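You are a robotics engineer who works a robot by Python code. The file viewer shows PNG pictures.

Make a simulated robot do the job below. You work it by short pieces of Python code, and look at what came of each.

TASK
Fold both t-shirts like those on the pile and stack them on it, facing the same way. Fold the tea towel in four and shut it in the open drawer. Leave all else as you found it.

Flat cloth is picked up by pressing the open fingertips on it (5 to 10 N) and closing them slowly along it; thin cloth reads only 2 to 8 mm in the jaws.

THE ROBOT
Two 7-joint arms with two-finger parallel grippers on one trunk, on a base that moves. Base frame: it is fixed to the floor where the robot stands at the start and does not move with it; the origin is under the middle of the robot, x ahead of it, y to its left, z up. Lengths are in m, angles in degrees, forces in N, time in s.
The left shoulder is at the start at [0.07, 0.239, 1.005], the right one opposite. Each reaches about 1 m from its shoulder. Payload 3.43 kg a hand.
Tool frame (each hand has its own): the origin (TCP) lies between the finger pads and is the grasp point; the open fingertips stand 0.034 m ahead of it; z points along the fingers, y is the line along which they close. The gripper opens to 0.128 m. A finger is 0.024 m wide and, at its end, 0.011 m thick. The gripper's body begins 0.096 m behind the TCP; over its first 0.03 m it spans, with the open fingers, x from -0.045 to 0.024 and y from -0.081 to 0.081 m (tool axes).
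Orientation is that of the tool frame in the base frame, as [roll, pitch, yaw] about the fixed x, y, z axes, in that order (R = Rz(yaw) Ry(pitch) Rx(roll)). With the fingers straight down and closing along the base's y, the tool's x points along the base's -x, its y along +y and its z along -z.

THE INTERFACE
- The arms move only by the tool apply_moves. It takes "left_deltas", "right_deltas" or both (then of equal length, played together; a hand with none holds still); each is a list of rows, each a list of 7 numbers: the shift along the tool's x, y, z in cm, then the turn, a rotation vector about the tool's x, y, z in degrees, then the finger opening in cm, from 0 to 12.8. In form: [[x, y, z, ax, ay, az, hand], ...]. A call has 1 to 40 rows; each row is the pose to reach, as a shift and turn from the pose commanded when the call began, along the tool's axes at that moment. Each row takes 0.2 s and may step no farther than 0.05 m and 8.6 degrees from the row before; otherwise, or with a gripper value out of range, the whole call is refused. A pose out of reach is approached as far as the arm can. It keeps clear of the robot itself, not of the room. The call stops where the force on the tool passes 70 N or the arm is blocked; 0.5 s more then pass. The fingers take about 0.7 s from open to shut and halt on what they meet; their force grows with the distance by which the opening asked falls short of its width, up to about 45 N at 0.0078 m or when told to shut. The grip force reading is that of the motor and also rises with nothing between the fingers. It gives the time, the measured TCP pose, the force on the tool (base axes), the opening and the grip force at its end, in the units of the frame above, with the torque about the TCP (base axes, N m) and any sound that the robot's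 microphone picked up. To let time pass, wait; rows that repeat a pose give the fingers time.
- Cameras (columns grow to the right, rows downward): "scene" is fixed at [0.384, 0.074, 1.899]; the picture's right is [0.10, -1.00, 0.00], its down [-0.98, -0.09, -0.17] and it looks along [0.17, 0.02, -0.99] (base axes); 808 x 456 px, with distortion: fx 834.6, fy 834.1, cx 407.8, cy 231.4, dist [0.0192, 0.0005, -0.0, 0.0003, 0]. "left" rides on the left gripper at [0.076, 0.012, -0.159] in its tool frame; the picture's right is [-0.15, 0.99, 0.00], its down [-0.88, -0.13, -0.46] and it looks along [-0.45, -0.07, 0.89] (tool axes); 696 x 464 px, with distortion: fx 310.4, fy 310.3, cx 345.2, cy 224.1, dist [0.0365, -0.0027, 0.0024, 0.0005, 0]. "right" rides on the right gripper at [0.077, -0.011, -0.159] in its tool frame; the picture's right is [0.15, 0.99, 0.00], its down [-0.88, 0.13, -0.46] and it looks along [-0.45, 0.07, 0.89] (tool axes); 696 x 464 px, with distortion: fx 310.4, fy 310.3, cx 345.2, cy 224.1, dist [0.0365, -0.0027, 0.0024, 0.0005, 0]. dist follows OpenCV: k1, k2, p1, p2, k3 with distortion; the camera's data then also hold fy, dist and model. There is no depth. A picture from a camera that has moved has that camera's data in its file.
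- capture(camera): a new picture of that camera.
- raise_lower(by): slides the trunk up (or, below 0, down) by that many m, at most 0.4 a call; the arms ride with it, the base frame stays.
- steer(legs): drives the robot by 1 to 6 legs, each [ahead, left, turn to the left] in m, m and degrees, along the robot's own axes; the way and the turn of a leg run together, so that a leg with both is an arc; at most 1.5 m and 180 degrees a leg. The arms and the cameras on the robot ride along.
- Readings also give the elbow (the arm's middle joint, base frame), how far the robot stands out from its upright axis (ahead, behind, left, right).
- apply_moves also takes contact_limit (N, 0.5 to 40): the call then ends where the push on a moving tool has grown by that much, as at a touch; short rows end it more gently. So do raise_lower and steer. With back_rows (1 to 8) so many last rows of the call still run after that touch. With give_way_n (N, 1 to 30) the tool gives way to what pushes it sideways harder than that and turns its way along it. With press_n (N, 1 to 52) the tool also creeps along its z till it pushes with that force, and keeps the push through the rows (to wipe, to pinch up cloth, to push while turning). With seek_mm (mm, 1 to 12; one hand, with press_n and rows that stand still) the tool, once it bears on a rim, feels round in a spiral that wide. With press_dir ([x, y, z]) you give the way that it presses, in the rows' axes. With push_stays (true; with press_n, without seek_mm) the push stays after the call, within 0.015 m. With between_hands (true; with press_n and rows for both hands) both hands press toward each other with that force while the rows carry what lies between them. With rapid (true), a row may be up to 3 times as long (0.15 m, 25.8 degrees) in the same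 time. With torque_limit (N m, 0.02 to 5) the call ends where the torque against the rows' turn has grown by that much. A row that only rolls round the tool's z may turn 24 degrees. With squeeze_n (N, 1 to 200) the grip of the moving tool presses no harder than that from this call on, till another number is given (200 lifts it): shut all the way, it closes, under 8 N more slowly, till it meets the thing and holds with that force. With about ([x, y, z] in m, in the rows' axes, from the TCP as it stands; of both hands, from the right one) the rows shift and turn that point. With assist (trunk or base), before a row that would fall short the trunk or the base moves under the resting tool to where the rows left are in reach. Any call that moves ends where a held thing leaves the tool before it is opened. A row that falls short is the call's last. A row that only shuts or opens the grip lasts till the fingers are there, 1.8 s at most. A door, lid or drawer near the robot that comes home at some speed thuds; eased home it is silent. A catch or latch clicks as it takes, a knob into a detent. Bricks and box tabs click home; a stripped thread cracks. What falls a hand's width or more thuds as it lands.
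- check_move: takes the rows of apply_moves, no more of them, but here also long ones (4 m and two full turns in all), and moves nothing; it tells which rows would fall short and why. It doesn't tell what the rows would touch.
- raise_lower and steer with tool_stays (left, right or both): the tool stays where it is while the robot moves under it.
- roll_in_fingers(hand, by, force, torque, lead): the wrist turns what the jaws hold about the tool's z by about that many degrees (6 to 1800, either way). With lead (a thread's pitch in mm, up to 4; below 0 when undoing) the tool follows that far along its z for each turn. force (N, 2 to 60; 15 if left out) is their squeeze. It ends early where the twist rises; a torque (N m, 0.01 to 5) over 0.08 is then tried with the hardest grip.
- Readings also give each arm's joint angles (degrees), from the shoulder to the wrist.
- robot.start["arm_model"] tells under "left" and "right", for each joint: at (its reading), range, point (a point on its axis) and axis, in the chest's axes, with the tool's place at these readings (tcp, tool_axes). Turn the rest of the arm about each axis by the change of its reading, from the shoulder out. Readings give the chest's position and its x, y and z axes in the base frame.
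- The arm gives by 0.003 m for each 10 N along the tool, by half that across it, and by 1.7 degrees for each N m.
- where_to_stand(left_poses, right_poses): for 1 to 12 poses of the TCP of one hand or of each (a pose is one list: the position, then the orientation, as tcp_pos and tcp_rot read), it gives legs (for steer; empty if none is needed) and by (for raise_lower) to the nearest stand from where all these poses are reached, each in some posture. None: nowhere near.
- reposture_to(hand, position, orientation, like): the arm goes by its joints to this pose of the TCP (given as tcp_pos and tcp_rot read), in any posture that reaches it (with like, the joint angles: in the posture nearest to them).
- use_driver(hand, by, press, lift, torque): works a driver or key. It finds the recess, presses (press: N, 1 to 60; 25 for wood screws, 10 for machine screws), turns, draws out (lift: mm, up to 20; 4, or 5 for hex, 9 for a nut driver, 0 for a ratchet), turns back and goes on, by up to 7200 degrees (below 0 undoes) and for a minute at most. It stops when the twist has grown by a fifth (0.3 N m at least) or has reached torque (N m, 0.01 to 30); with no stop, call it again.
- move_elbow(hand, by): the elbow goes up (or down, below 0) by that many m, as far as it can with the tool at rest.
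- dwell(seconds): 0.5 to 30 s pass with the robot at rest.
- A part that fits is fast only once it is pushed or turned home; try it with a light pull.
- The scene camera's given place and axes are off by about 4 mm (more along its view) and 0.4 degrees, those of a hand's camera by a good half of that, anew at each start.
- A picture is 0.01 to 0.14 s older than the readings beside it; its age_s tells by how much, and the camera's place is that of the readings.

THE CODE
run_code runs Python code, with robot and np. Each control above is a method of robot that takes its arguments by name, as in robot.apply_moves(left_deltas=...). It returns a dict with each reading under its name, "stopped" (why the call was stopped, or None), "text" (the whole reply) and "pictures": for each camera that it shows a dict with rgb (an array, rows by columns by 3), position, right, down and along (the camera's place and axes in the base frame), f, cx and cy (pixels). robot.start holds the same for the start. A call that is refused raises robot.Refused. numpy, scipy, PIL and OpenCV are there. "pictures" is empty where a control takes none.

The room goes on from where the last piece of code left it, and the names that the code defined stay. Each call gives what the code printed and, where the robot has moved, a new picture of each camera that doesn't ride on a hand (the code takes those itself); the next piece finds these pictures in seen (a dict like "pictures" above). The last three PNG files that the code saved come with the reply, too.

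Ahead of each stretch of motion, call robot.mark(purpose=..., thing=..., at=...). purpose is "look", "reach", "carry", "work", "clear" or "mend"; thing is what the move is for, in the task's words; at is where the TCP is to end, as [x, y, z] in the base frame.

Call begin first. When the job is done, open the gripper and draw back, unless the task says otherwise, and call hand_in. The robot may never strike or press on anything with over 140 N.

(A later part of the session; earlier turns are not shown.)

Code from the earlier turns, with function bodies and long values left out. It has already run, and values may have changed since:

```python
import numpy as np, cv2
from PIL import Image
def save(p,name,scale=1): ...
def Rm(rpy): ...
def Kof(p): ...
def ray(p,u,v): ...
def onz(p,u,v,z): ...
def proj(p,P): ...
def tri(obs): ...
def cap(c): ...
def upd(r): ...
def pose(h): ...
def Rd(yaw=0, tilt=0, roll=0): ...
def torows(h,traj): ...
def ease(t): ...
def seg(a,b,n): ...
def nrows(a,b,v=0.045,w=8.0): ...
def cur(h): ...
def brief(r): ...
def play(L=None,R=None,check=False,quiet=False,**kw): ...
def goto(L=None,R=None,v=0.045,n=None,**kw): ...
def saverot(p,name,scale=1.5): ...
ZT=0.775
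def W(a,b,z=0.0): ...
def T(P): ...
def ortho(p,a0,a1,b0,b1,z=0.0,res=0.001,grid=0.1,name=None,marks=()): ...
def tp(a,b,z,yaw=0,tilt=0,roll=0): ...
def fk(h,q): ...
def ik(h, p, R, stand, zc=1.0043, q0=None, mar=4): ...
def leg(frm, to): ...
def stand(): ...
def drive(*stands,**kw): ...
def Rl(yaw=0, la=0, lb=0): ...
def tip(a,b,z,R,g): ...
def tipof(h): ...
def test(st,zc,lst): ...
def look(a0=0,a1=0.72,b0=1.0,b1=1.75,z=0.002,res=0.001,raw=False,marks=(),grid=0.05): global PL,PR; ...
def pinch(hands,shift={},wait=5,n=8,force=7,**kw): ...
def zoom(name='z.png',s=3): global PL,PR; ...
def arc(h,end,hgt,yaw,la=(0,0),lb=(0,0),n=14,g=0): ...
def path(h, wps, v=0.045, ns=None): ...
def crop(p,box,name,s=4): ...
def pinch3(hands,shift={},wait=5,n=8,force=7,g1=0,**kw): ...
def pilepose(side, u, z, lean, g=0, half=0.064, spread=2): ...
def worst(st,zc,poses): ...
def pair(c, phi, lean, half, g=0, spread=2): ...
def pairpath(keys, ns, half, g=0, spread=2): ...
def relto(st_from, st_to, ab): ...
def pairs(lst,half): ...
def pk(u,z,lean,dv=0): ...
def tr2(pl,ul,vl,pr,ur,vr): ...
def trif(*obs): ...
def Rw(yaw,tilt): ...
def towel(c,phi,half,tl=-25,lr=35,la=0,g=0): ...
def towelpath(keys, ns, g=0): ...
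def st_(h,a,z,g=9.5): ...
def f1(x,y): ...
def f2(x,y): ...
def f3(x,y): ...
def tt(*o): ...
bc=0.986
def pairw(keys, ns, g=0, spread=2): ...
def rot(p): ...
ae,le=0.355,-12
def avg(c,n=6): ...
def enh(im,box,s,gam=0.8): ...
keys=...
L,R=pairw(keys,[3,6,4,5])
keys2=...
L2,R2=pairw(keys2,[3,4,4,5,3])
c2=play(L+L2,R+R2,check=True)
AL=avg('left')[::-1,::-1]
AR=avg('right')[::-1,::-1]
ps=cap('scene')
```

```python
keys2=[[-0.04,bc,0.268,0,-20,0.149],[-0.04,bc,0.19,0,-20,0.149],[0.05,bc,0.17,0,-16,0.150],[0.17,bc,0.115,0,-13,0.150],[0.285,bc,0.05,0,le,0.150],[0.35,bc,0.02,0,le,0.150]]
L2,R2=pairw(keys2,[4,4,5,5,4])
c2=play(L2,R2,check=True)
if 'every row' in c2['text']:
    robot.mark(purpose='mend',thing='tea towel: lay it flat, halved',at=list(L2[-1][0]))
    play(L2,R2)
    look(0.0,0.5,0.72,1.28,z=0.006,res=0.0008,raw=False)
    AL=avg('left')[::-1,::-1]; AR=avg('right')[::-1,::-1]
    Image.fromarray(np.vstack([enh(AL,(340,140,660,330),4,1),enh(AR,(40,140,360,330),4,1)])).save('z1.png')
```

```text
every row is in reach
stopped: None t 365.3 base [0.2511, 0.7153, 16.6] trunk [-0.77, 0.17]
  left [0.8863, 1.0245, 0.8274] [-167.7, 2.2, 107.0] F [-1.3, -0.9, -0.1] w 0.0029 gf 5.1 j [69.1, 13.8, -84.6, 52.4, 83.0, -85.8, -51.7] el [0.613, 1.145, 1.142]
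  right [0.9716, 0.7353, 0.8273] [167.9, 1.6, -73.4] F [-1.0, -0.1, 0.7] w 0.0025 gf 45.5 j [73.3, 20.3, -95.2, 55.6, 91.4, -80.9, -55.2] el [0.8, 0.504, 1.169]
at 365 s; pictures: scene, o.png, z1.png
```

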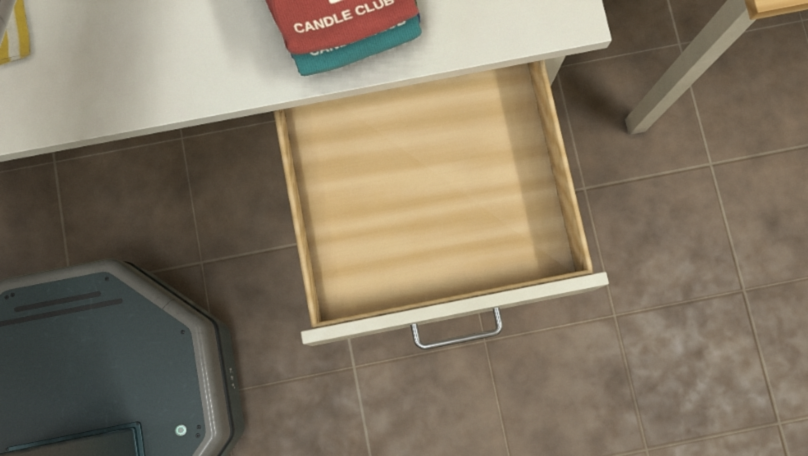

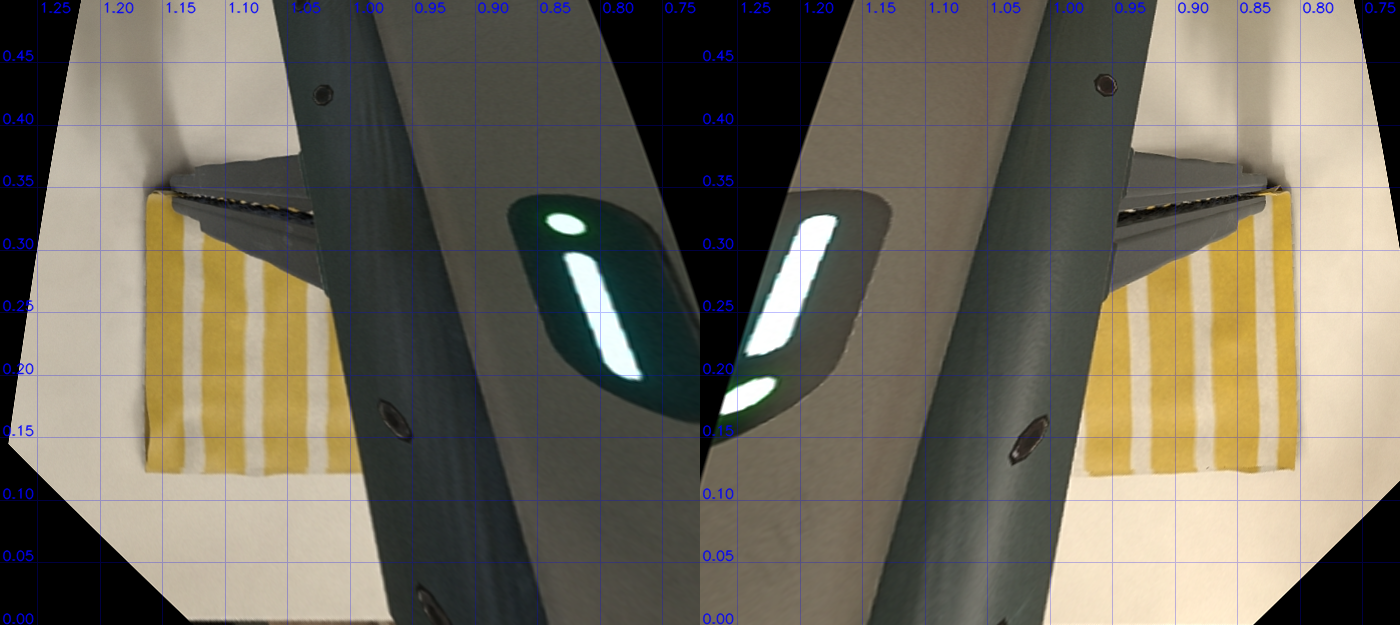

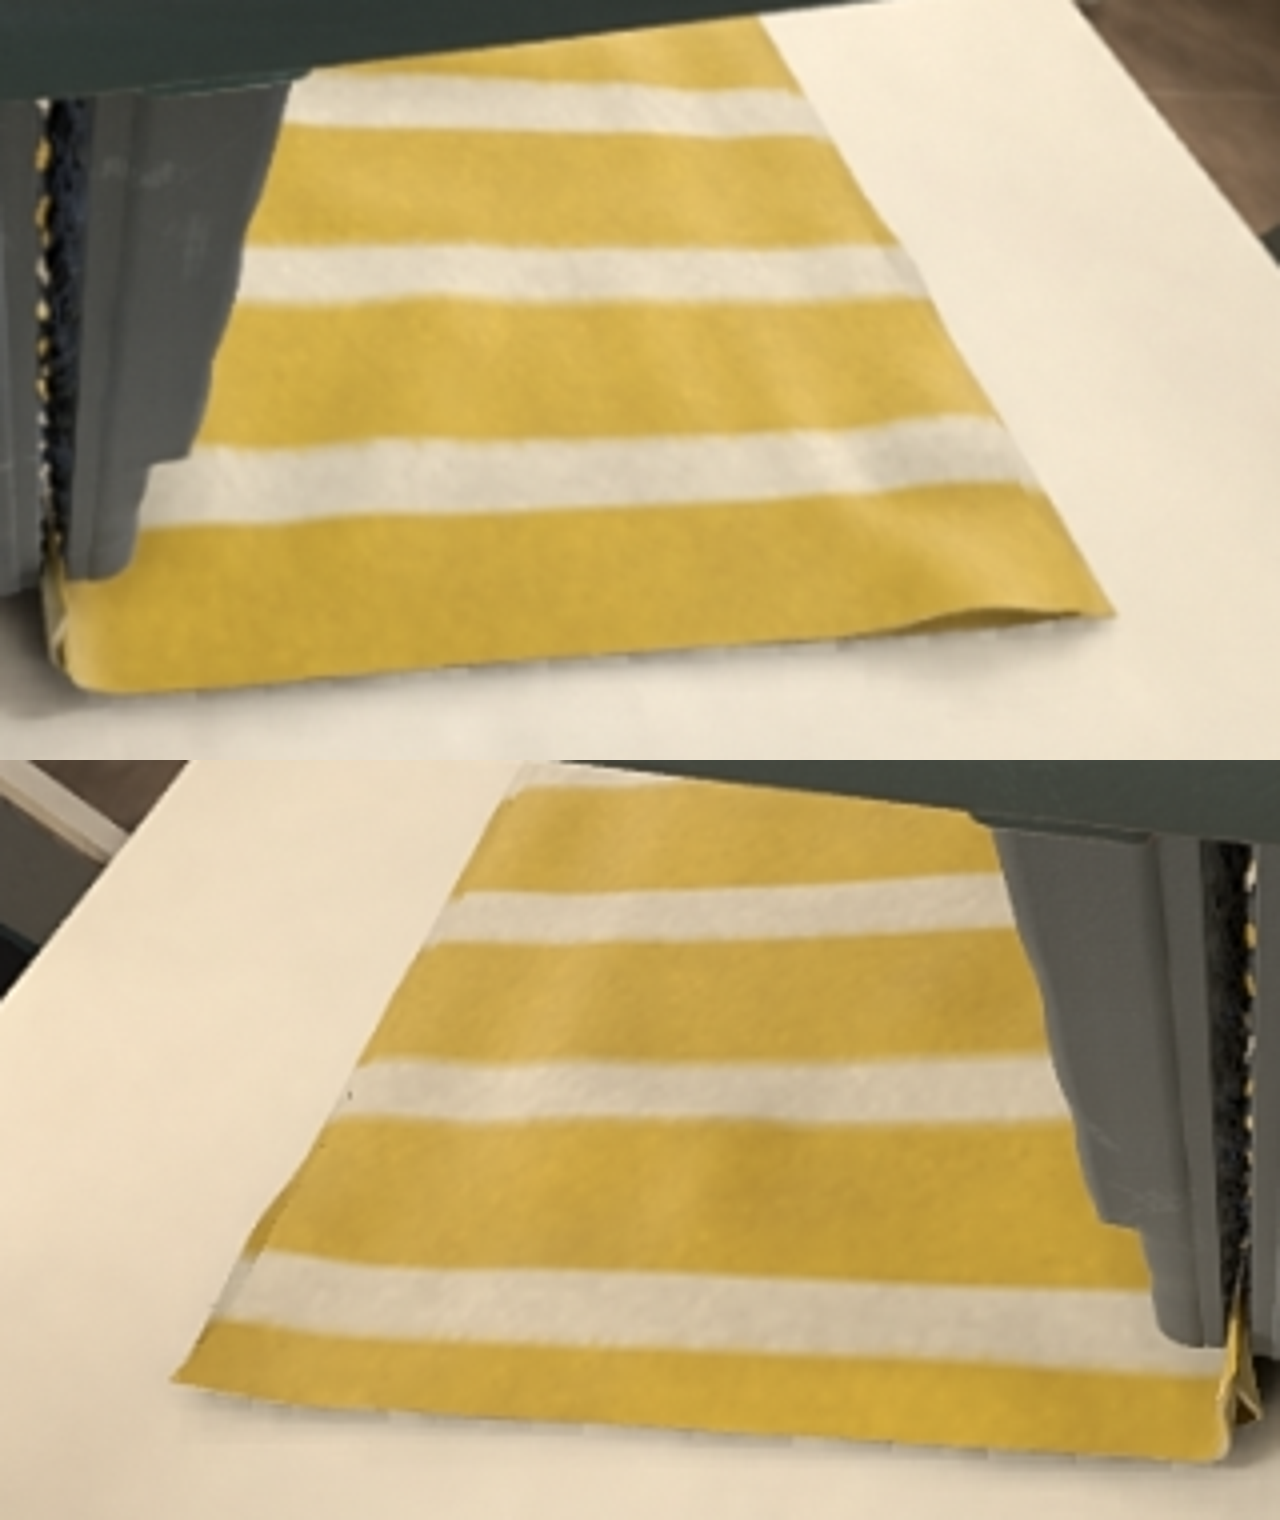

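```python
a0=0.35
l1,r1=pairs([([a0,bc,0.019,0,le],1.2),([a0+0.002,bc,0.019,0,le],2.0),([a0+0.004,bc,0.019,0,le],2.0),([a0+0.017,bc,0.019,0,le],2.0),([a0+0.03,bc,0.019,0,le],2.0),([a0+0.043,bc,0.021,0,le],2.0),([a0+0.045,bc,0.045,0,-9],2.4)],0.15)
keys=[[a0+0.045,bc,0.045,0,-9,0.15],[0.35,bc,0.10,-20,-2,0.135],[0.28,0.984,0.12,-60,0,0.105],[0.255,0.983,0.085,-90,0,0.093]]
L,R=pairw(keys,[4,6,6])
gs=np.linspace(2.6,6.4,len(L))
L=[(p,R_,g) for (p,R_,_),g in zip(L,gs)]; R=[(p,R_,g) for (p,R_,_),g in zip(R,gs)]
c=play(l1+L,r1+R,check=True)
if 'every row' in c['text']:
    robot.mark(purpose='clear',thing='tea towel: let go of the fold',at=list(l1[-1][0]))
    play(l1,r1,quiet=True)
    robot.mark(purpose='reach',thing='tea towel: its middle line, for the second fold',at=list(L[-1][0]))
    play(L,R)
    look(0.05,0.45,0.75,1.22,z=0.007,res=0.0007,raw=True)
```

```text
every row is in reach
stopped: None t 372.6 base [0.2511, 0.7153, 16.6] trunk [-0.77, 0.17]
  left [0.9223, 0.8739, 0.8934] [-179.5, 1.9, 16.7] F [-0.2, 0.1, -0.3] w 0.0638 gf 0.1 j [76.4, 2.6, -91.3, 59.8, 80.2, -82.8, -121.7] el [0.656, 1.07, 1.188]
  right [0.7414, 0.8205, 0.8935] [-179.7, 1.9, -163.2] F [-0.5, -0.8, 0.3] w 0.0645 gf 0.0 j [72.9, 22.3, -94.6, 111.9, 68.9, -86.2, 90.8] el [0.799, 0.49, 1.167]
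at 373 s; pictures: scene, o.png, raw.png
```

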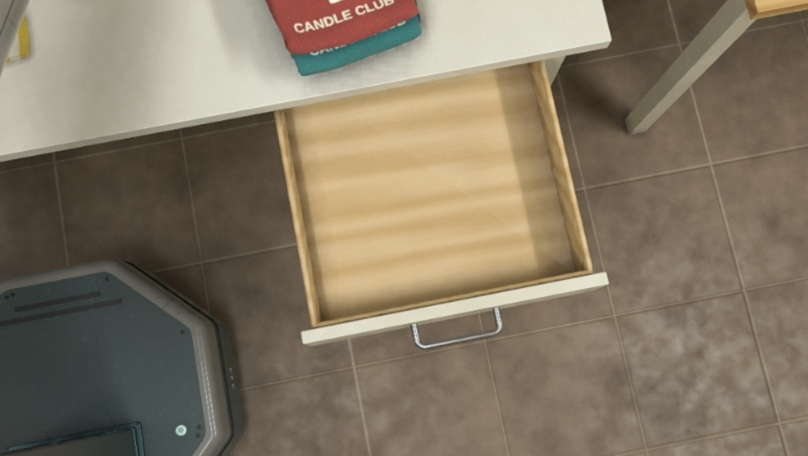

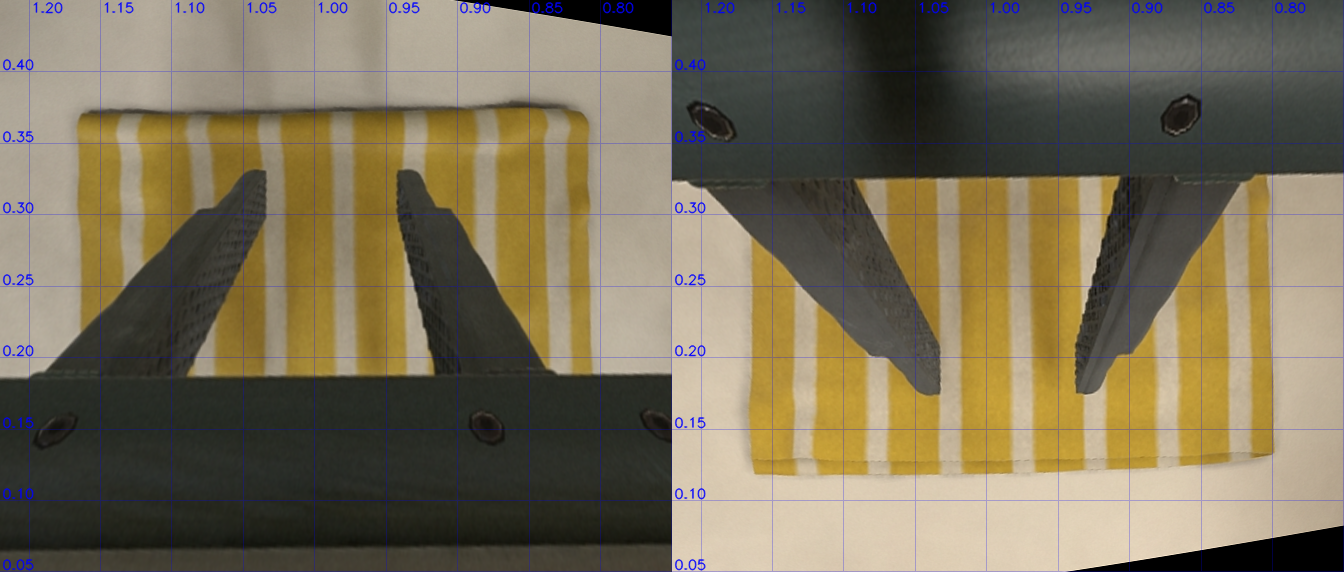

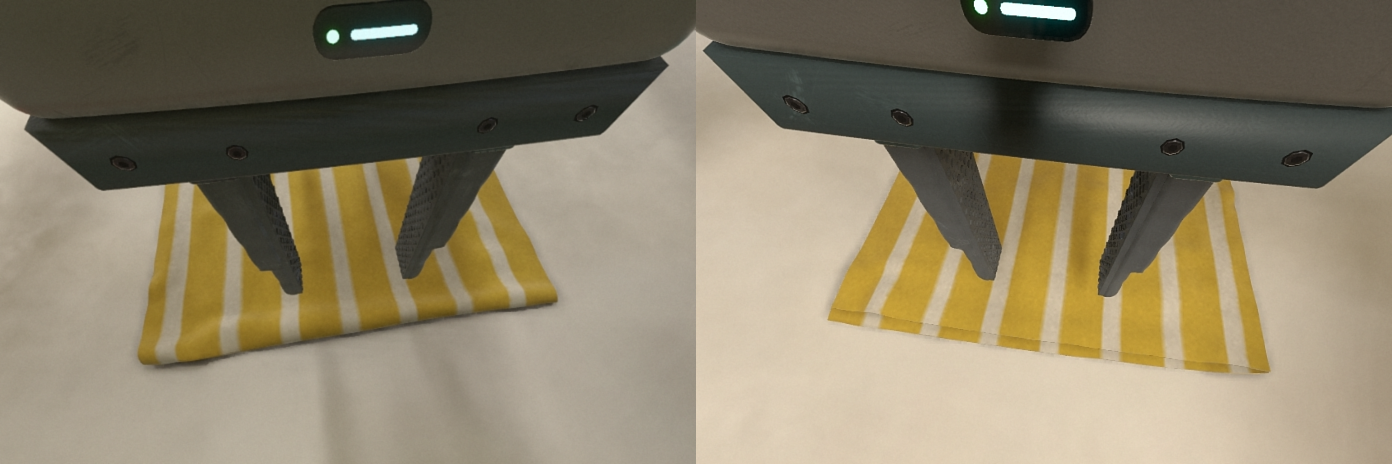

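```python
Lp,Rp=pair([0.2535,0.9845,0.011],-89.2,0,0.092,6.4)
robot.mark(purpose='reach',thing='tea towel: pinch its middle line',at=list(Lp[0]))
goto(Lp,Rp,n=4,quiet=True)
r=pinch(['left','right'],{},wait=4,n=12,force=8)
look(0.05,0.45,0.75,1.22,z=0.007,res=0.0007,raw=True)
```

```text
stopped: None t 385.8 base [0.2511, 0.7153, 16.6] trunk [-0.77, 0.17]
  left [0.9203, 0.8769, 0.8162] [179.8, 1.7, 17.3] F [-0.8, 0.5, 8.5] w 0.0065 gf 12.7 j [69.9, 0.5, -91.7, 52.2, 76.4, -77.1, -125.7] el [0.646, 1.052, 1.142]
  right [0.7428, 0.8223, 0.8165] [179.9, 2.4, -162.6] F [-0.9, 0.0, 7.8] w 0.0084 gf 16.3 j [66.9, 21.3, -98.4, 105.5, 61.7, -80.1, 87.4] el [0.784, 0.492, 1.124]
left tip [0.3465 0.9856 0.0072]
right tip [0.1632 0.9841 0.0075]
at 386 s; pictures: scene, o.png, raw.png
```

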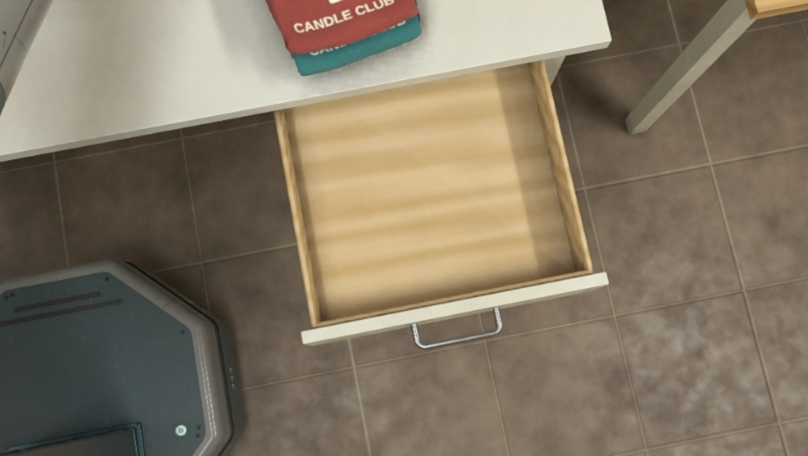

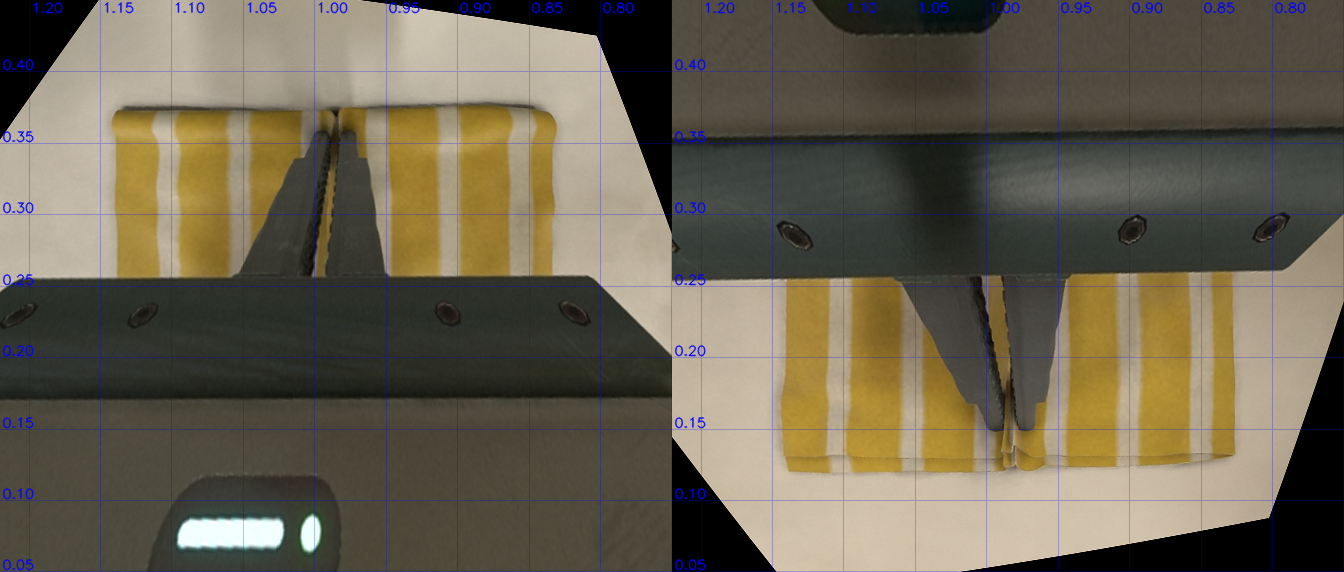

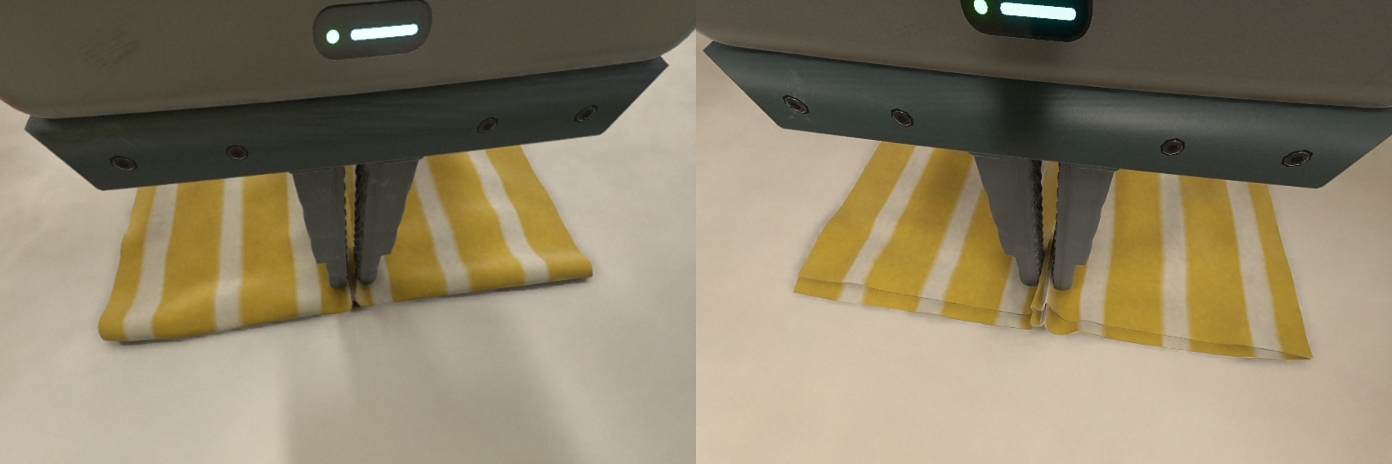

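```python
AL=avg('left')[::-1,::-1]; AR=avg('right')[::-1,::-1]
Image.fromarray(np.hstack([enh(AL,(310,240,400,350),8,1),enh(AR,(305,240,395,350),8,1)])).save('z1.png')
p=robot.capture(camera='right'); print({k:v for k,v in p.items() if 'grip' in k})
```

```text
{}
at 386 s; pictures: z1.png
```

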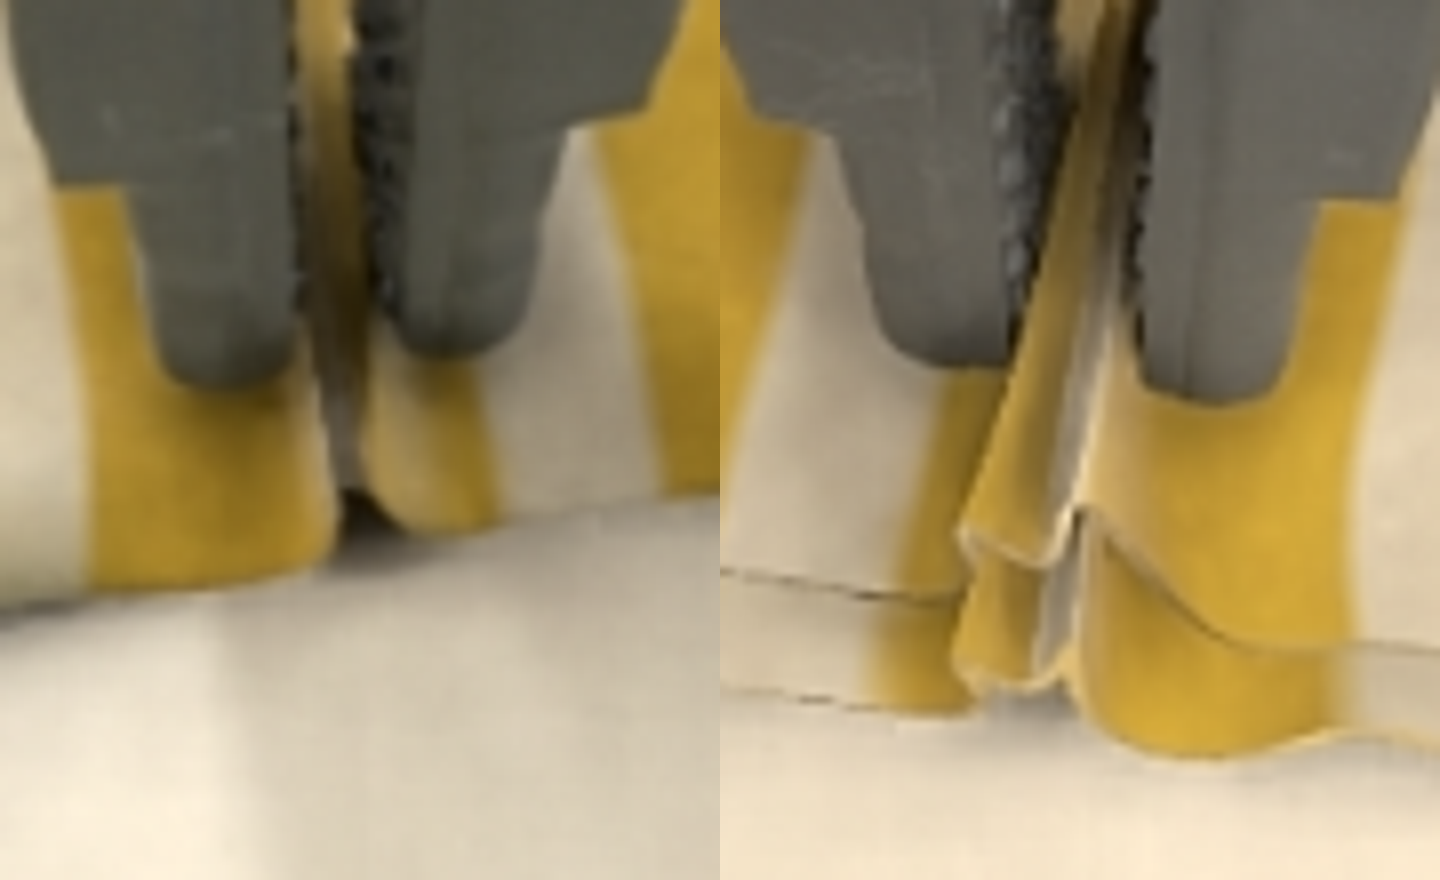

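```python
c0=[0.2548,0.985,0.0075,-89.2,0,0.0917]
L,R=pairw([c0,[0.2548,0.985,0.065,-89.2,0,0.0917]],[4])
robot.mark(purpose='work',thing='tea towel: fold it in four by lifting its middle line',at=list(L[-1][0]))
play(L,R)
look(0.05,0.45,0.75,1.22,z=0.007,res=0.0007,raw=True)
```

```text
stopped: None t 387.1 base [0.2511, 0.7153, 16.6] trunk [-0.77, 0.17]
  left [0.92, 0.8775, 0.8702] [179.9, 2.3, 17.3] F [-0.2, -0.4, -0.4] w 0.0065 gf 12.1 j [73.5, 2.7, -89.5, 58.5, 77.8, -82.2, -122.6] el [0.65, 1.07, 1.169]
  right [0.7434, 0.8206, 0.8707] [179.8, 1.9, -163.0] F [-0.7, -0.8, -0.5] w 0.0084 gf 15.8 j [70.5, 22.4, -95.0, 110.2, 66.5, -84.6, 89.2] el [0.794, 0.487, 1.151]
at 387 s; pictures: scene, o.png, raw.png
```

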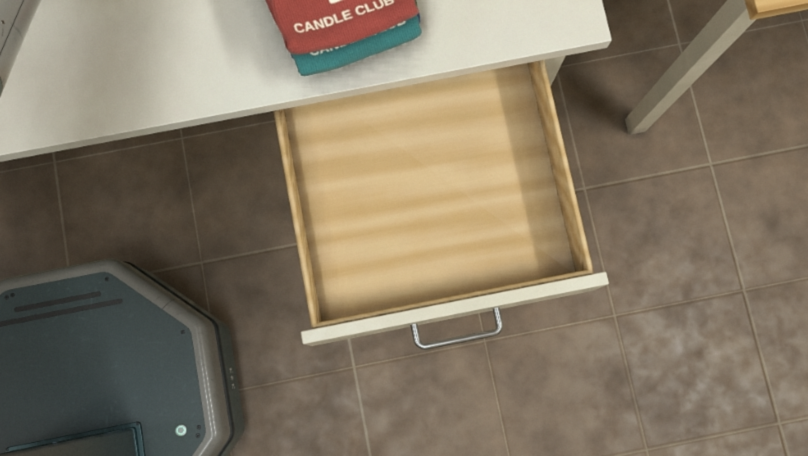

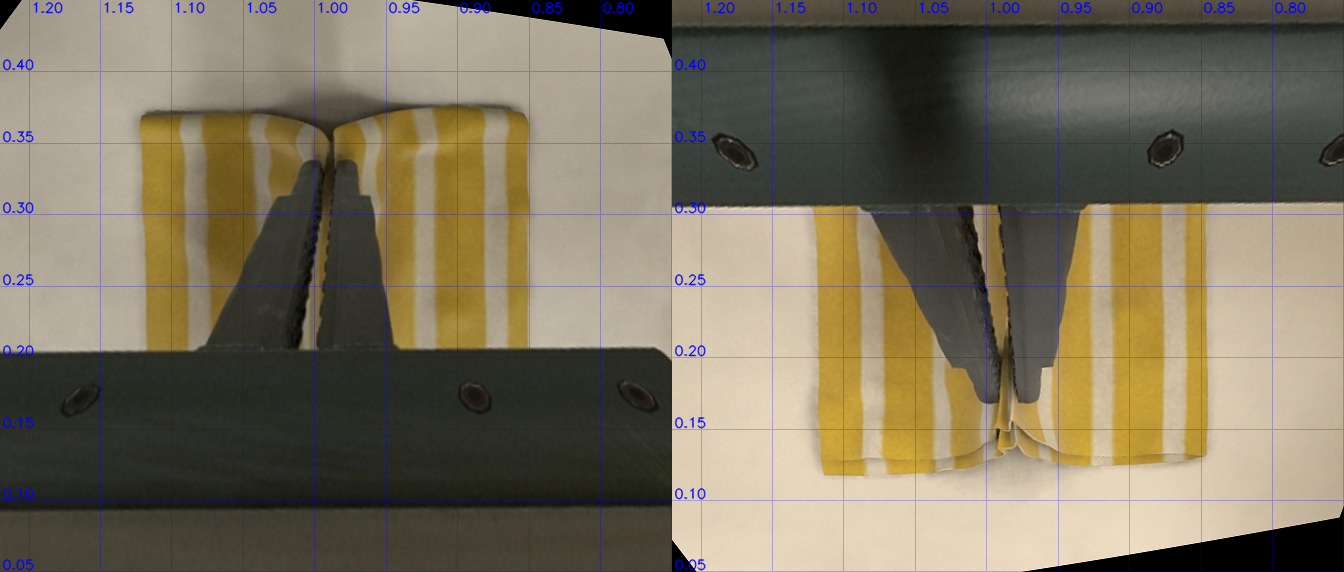

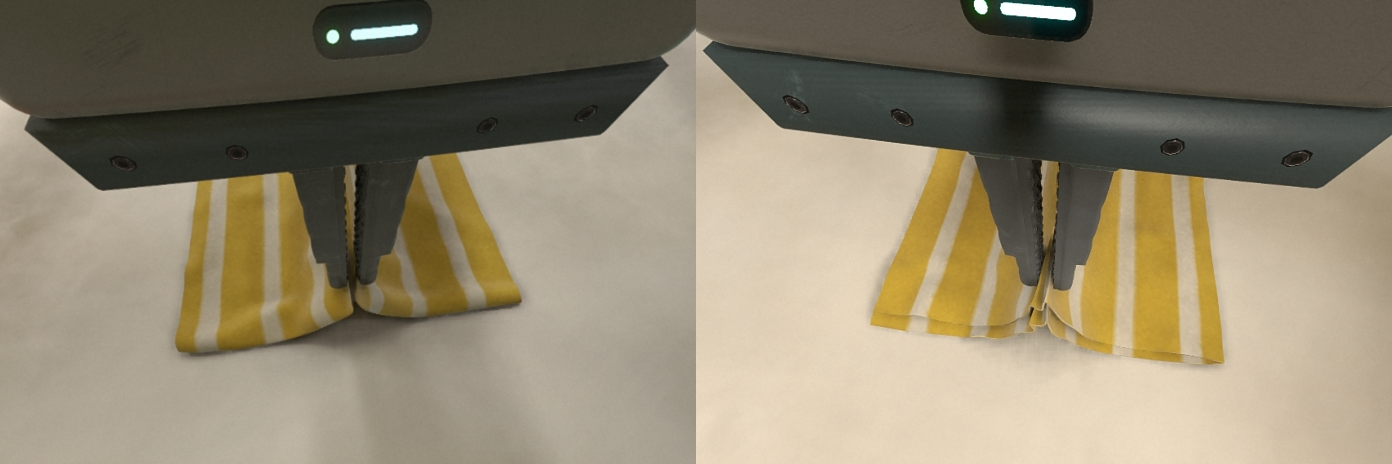

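```python
hw=0.0917
keys=[[0.2548,0.985,0.065,-89.2,0,hw],[0.2548,0.985,0.13,-89.2,0,hw],[0.25,0.987,0.195,-85,0,hw],[0.18,1.0,0.215,-45,0,hw],[0.09,1.02,0.215,0,0,hw]]
L,R=pairw(keys,[3,4,8,10])
c=play(L,R,check=True)
if 'every row' in c['text']:
    robot.mark(purpose='work',thing='tea towel: fold it in four by lifting its middle line',at=list(L[-1][0]))
    play(L,R)
    look(-0.1,0.3,0.75,1.3,z=0.06,res=0.0008,raw=True)
```

```text
every row is in reach
stopped: None t 392.8 base [0.2511, 0.7153, 16.6] trunk [-0.77, 0.17]
  left [0.637, 0.9259, 1.0229] [-180.0, 2.1, 106.7] F [0.2, -0.9, -0.4] w 0.0061 gf 11.0 j [77.9, 31.5, -81.4, 132.0, 83.2, -96.5, 9.4] el [0.556, 1.259, 1.215]
  right [0.6902, 0.7484, 1.0244] [179.8, 1.9, -73.3] F [-0.1, 0.1, -0.5] w 0.008 gf 13.9 j [84.6, 31.8, -88.9, 131.7, 85.1, -89.8, 9.4] el [0.808, 0.423, 1.255]
at 393 s; pictures: scene, o.png, raw.png
```

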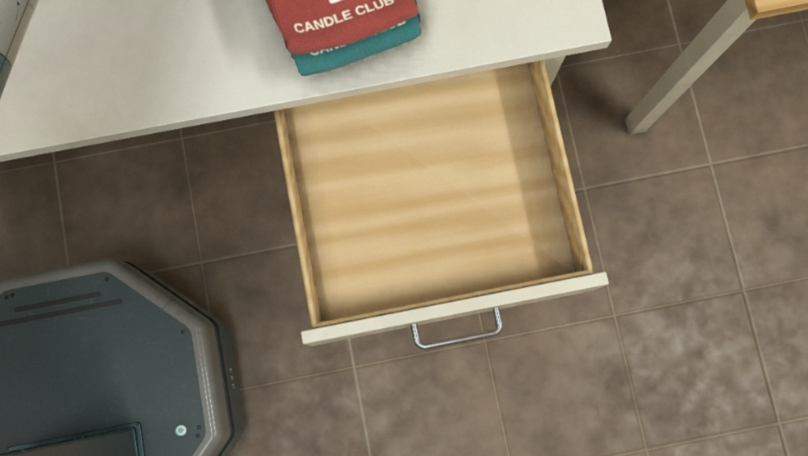

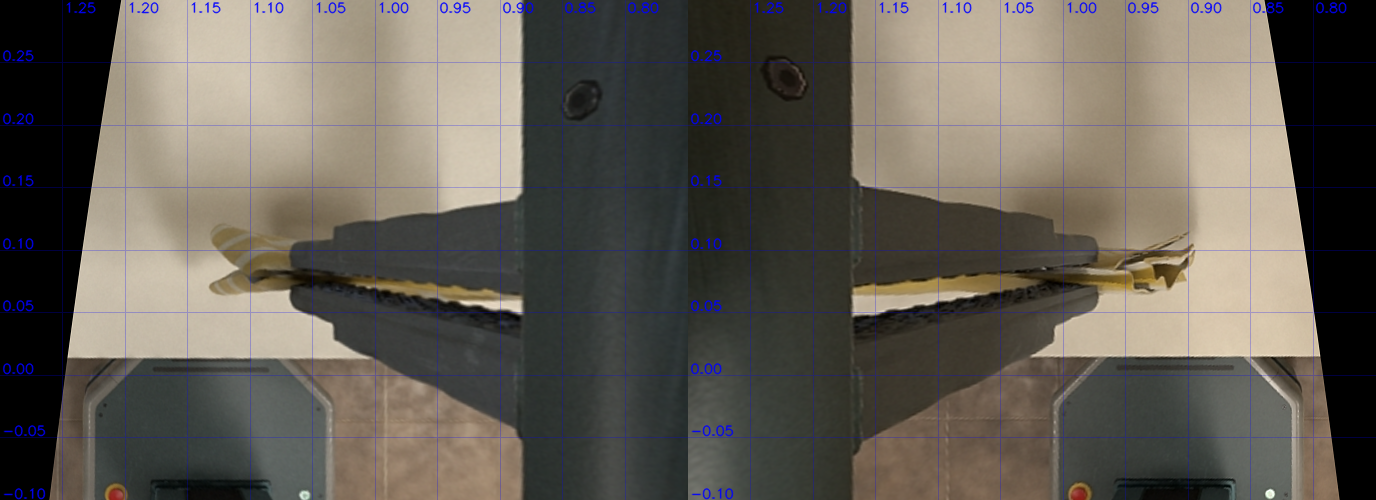

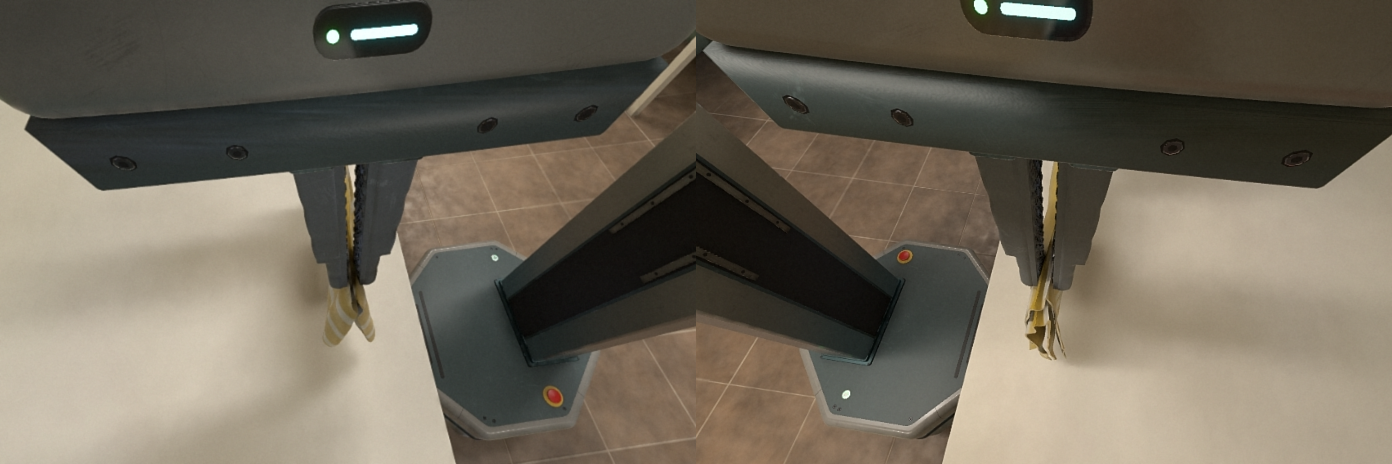

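```python
AL=avg('left')[::-1,::-1]; AR=avg('right')[::-1,::-1]
Image.fromarray(np.hstack([enh(AL,(305,250,395,370),8,1),enh(AR,(305,250,395,370),8,1)])).save('z1.png')
st=stand()
for sa in (-0.62,-0.66):
    da=st[0]-sa; db=st[1]-0.29
    keys=[[0.09,1.02,0.215,0,0,hw]]+[[a+da,0.29+db,z,0,l,hw] for a,z,l in ((-0.07,0.13,0),(-0.03,0.065,0),(-0.09,0.03,5),(-0.16,-0.04,10),(-0.205,-0.09,12),(-0.235,-0.09,12),(-0.235,0.03,12))]
    L,R=pairw(keys,[5,3,3,4,3,2,4])
    print(sa); c=play(L,R,check=True)
ps=cap('scene')
for nm,uv,z in (('floor near-left',(319,321),-0.11),('floor near-right',(573,272),-0.11),('chair leg',(635,128),-0.775),('front top left',(303,338),-0.03),('front top right',(607,279),-0.03)):
    print(nm,T(onz(ps,uv[0],uv[1],ZT+z)))
```

```text
-0.62
every row is in reach
-0.66
every row is in reach
floor near-left [-0.2975  0.483  -0.11  ]
floor near-right [-0.2984  0.0999 -0.11  ]
chair leg [ 0.0584 -0.2643 -0.775 ]
front top left [-0.3225  0.5012 -0.03  ]
front top right [-0.3233  0.0733 -0.03  ]
at 394 s; pictures: scene, z1.png
```

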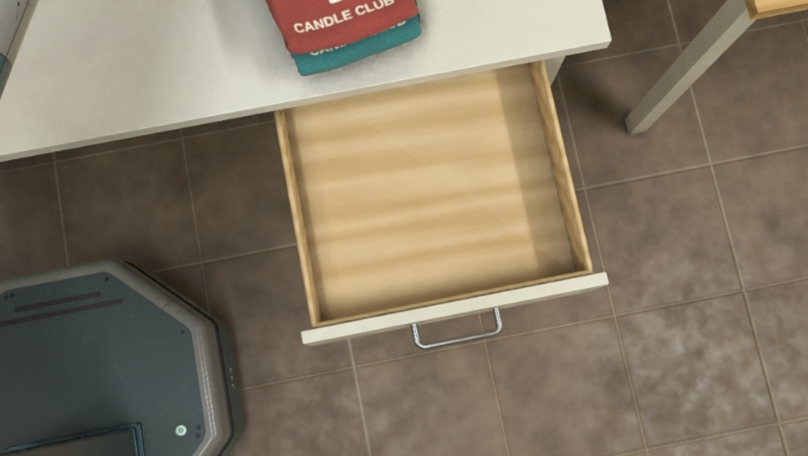

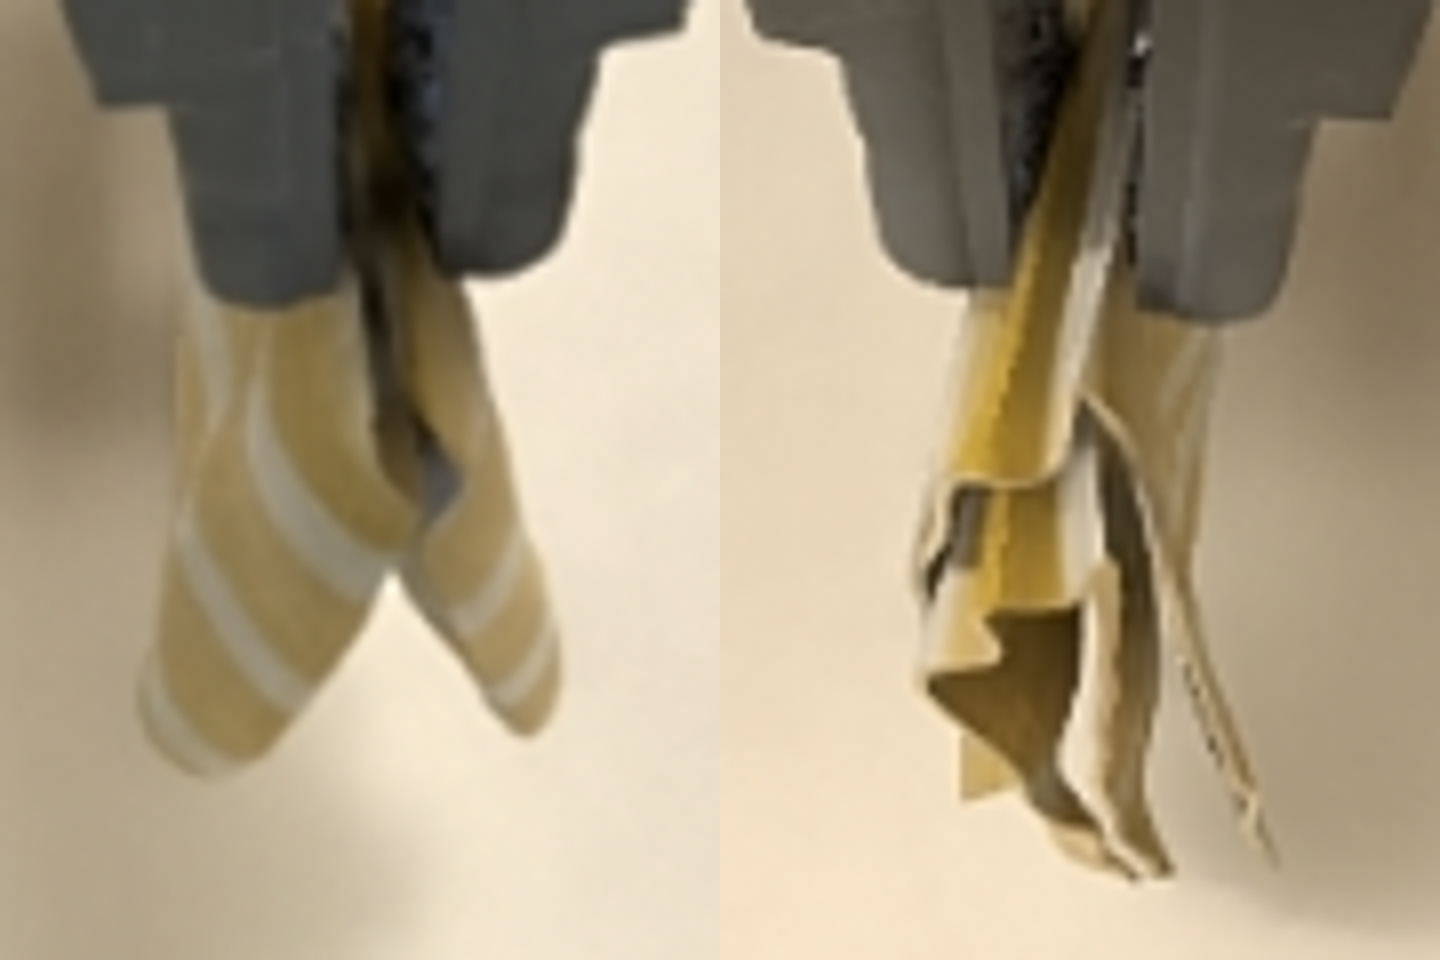

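```python
print('start stand',T([0,0]))
st=stand()
for sa,sb in ((-0.78,0.32),(-0.80,0.30)):
    da=st[0]-sa; db=st[1]-sb
    keys=[[0.09,1.02,0.215,0,0,hw]]+[[a+da,0.29+db,z,0,l,hw] for a,z,l in ((-0.375,0.10,0),(-0.30,0.07,-5),(-0.24,0.0,-8),(-0.195,-0.065,-8),(-0.12,-0.09,-3),(-0.09,-0.09,0),(-0.12,0.03,5))]
    L,R=pairw(keys,[3,2,3,3,2,2,4])
    print(sa); c=play(L,R,check=True)
    Rr=R[::3]+[R[-1],tip(-0.39+da,0.285+db,0.05,Rw(45,25),0),tip(-0.38+da,0.285+db,-0.065,Rw(0,45),0),tip(-0.2+da,0.285+db,-0.065,Rw(0,50),0),tip(0.02+da,0.285+db,-0.065,Rw(0,55),0)]
    c=play(None,Rr,check=True)
```

```text
start stand [-0.7845  0.4073  0.    ]
-0.78
every row is in reach
every row is in reach
-0.8
every row is in reach
every row is in reach
at 394 s; pictures: scene
```

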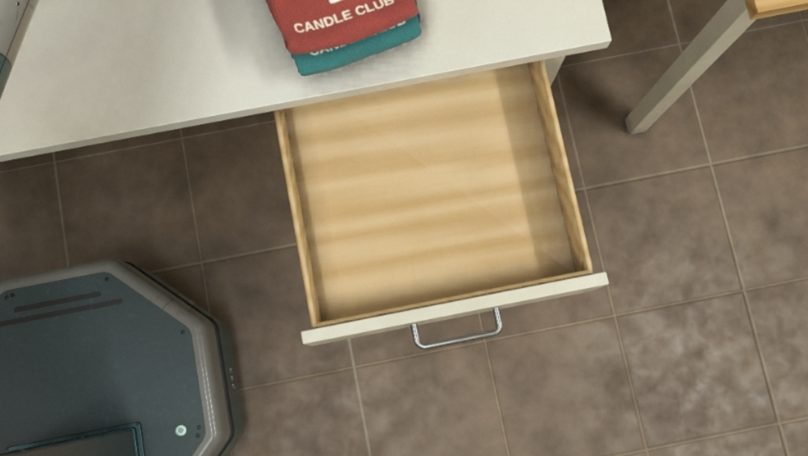

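```python
robot.mark(purpose='carry',thing='tea towel, folded in four, to the open drawer',at=list(W(-0.35,0.41,0.25)))
drive((-0.78,0.315,0))
print(tipof('left'),tipof('right'))
look(-0.5,0.15,0.0,0.6,z=-0.11,res=0.001,raw=True)
```

```text
stopped: None t 399.1 base [0.0137, -0.0636, 15.9] trunk [-0.77, 0.17]
  left [0.4005, 0.1419, 1.0236] [-179.9, 2.0, 106.0] F [-0.2, -0.7, -0.6] w 0.0061 gf 10.0 j [78.0, 31.4, -81.4, 132.0, 83.4, -96.5, 9.5] el [0.324, 0.477, 1.215]
  right [0.452, -0.0361, 1.0244] [179.9, 2.0, -74.0] F [-1.2, -0.3, 0.0] w 0.008 gf 14.0 j [84.6, 31.9, -88.9, 131.7, 85.0, -89.8, 9.5] el [0.566, -0.362, 1.255]
stand [-0.7895  0.3425 -0.65  ]
[-0.3602  0.4281  0.2146] [-0.3615  0.2452  0.2154]
at 399 s; pictures: scene, o.png, raw.png
```

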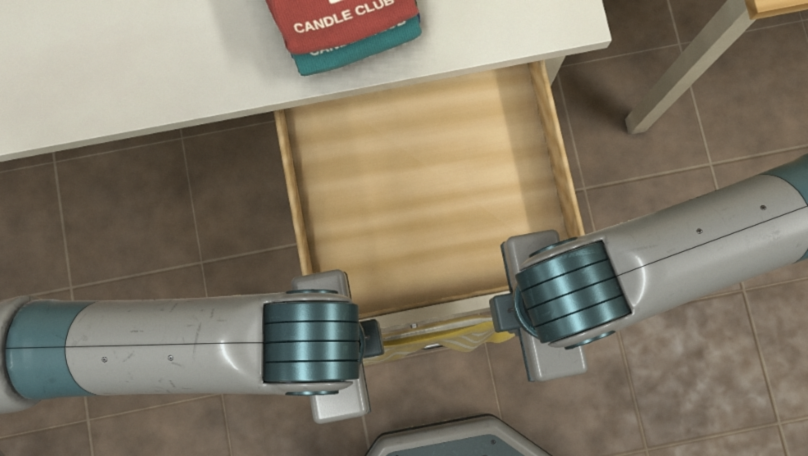

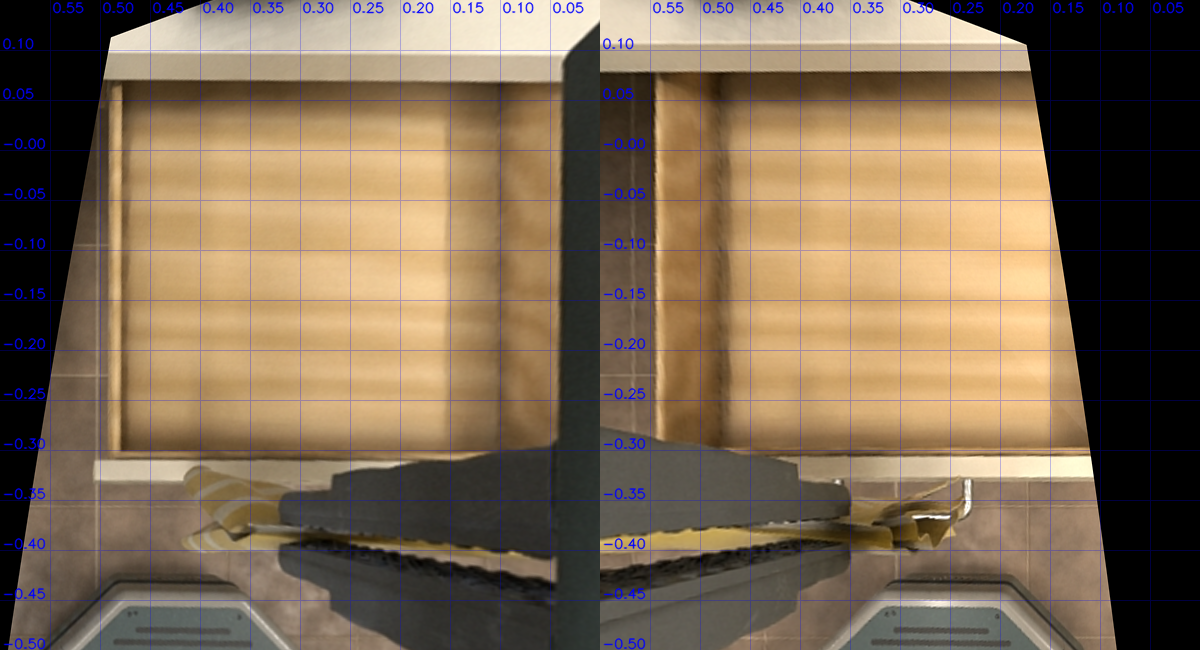

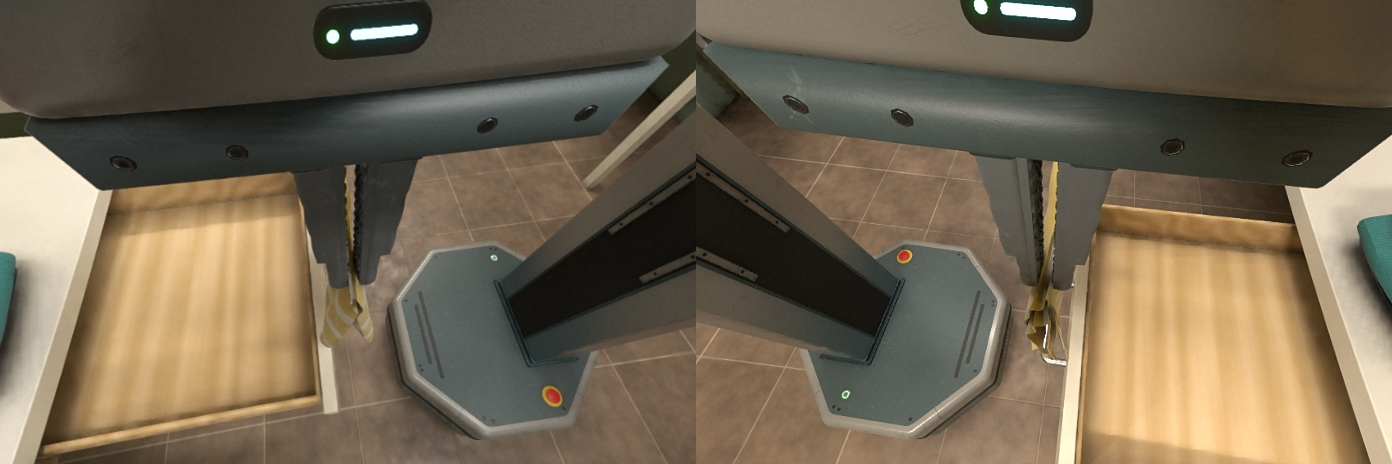

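```python
def avgp(c,n=5):
    p=cap(c); q=dict(p); q['rgb']=np.mean([cap(c)['rgb'].astype(float) for i in range(n)],axis=0).astype(np.uint8); return q
QL=avgp('left'); QR=avgp('right')
i1=ortho(QR,-0.36,-0.1,0.42,0.58,z=-0.11,res=0.0004,grid=0.02)
i2=ortho(QL,-0.36,-0.1,0.42,0.58,z=-0.038,res=0.0004,grid=0.02)
i3=ortho(QR,-0.36,-0.1,0.42,0.58,z=-0.038,res=0.0004,grid=0.02)
i4=ortho(QL,-0.36,-0.1,0.02,0.18,z=-0.11,res=0.0004,grid=0.02)
Image.fromarray(np.hstack([i1,i2,i3,i4])).save('z1.png')
```

```text
at 402 s; pictures: z1.png
```

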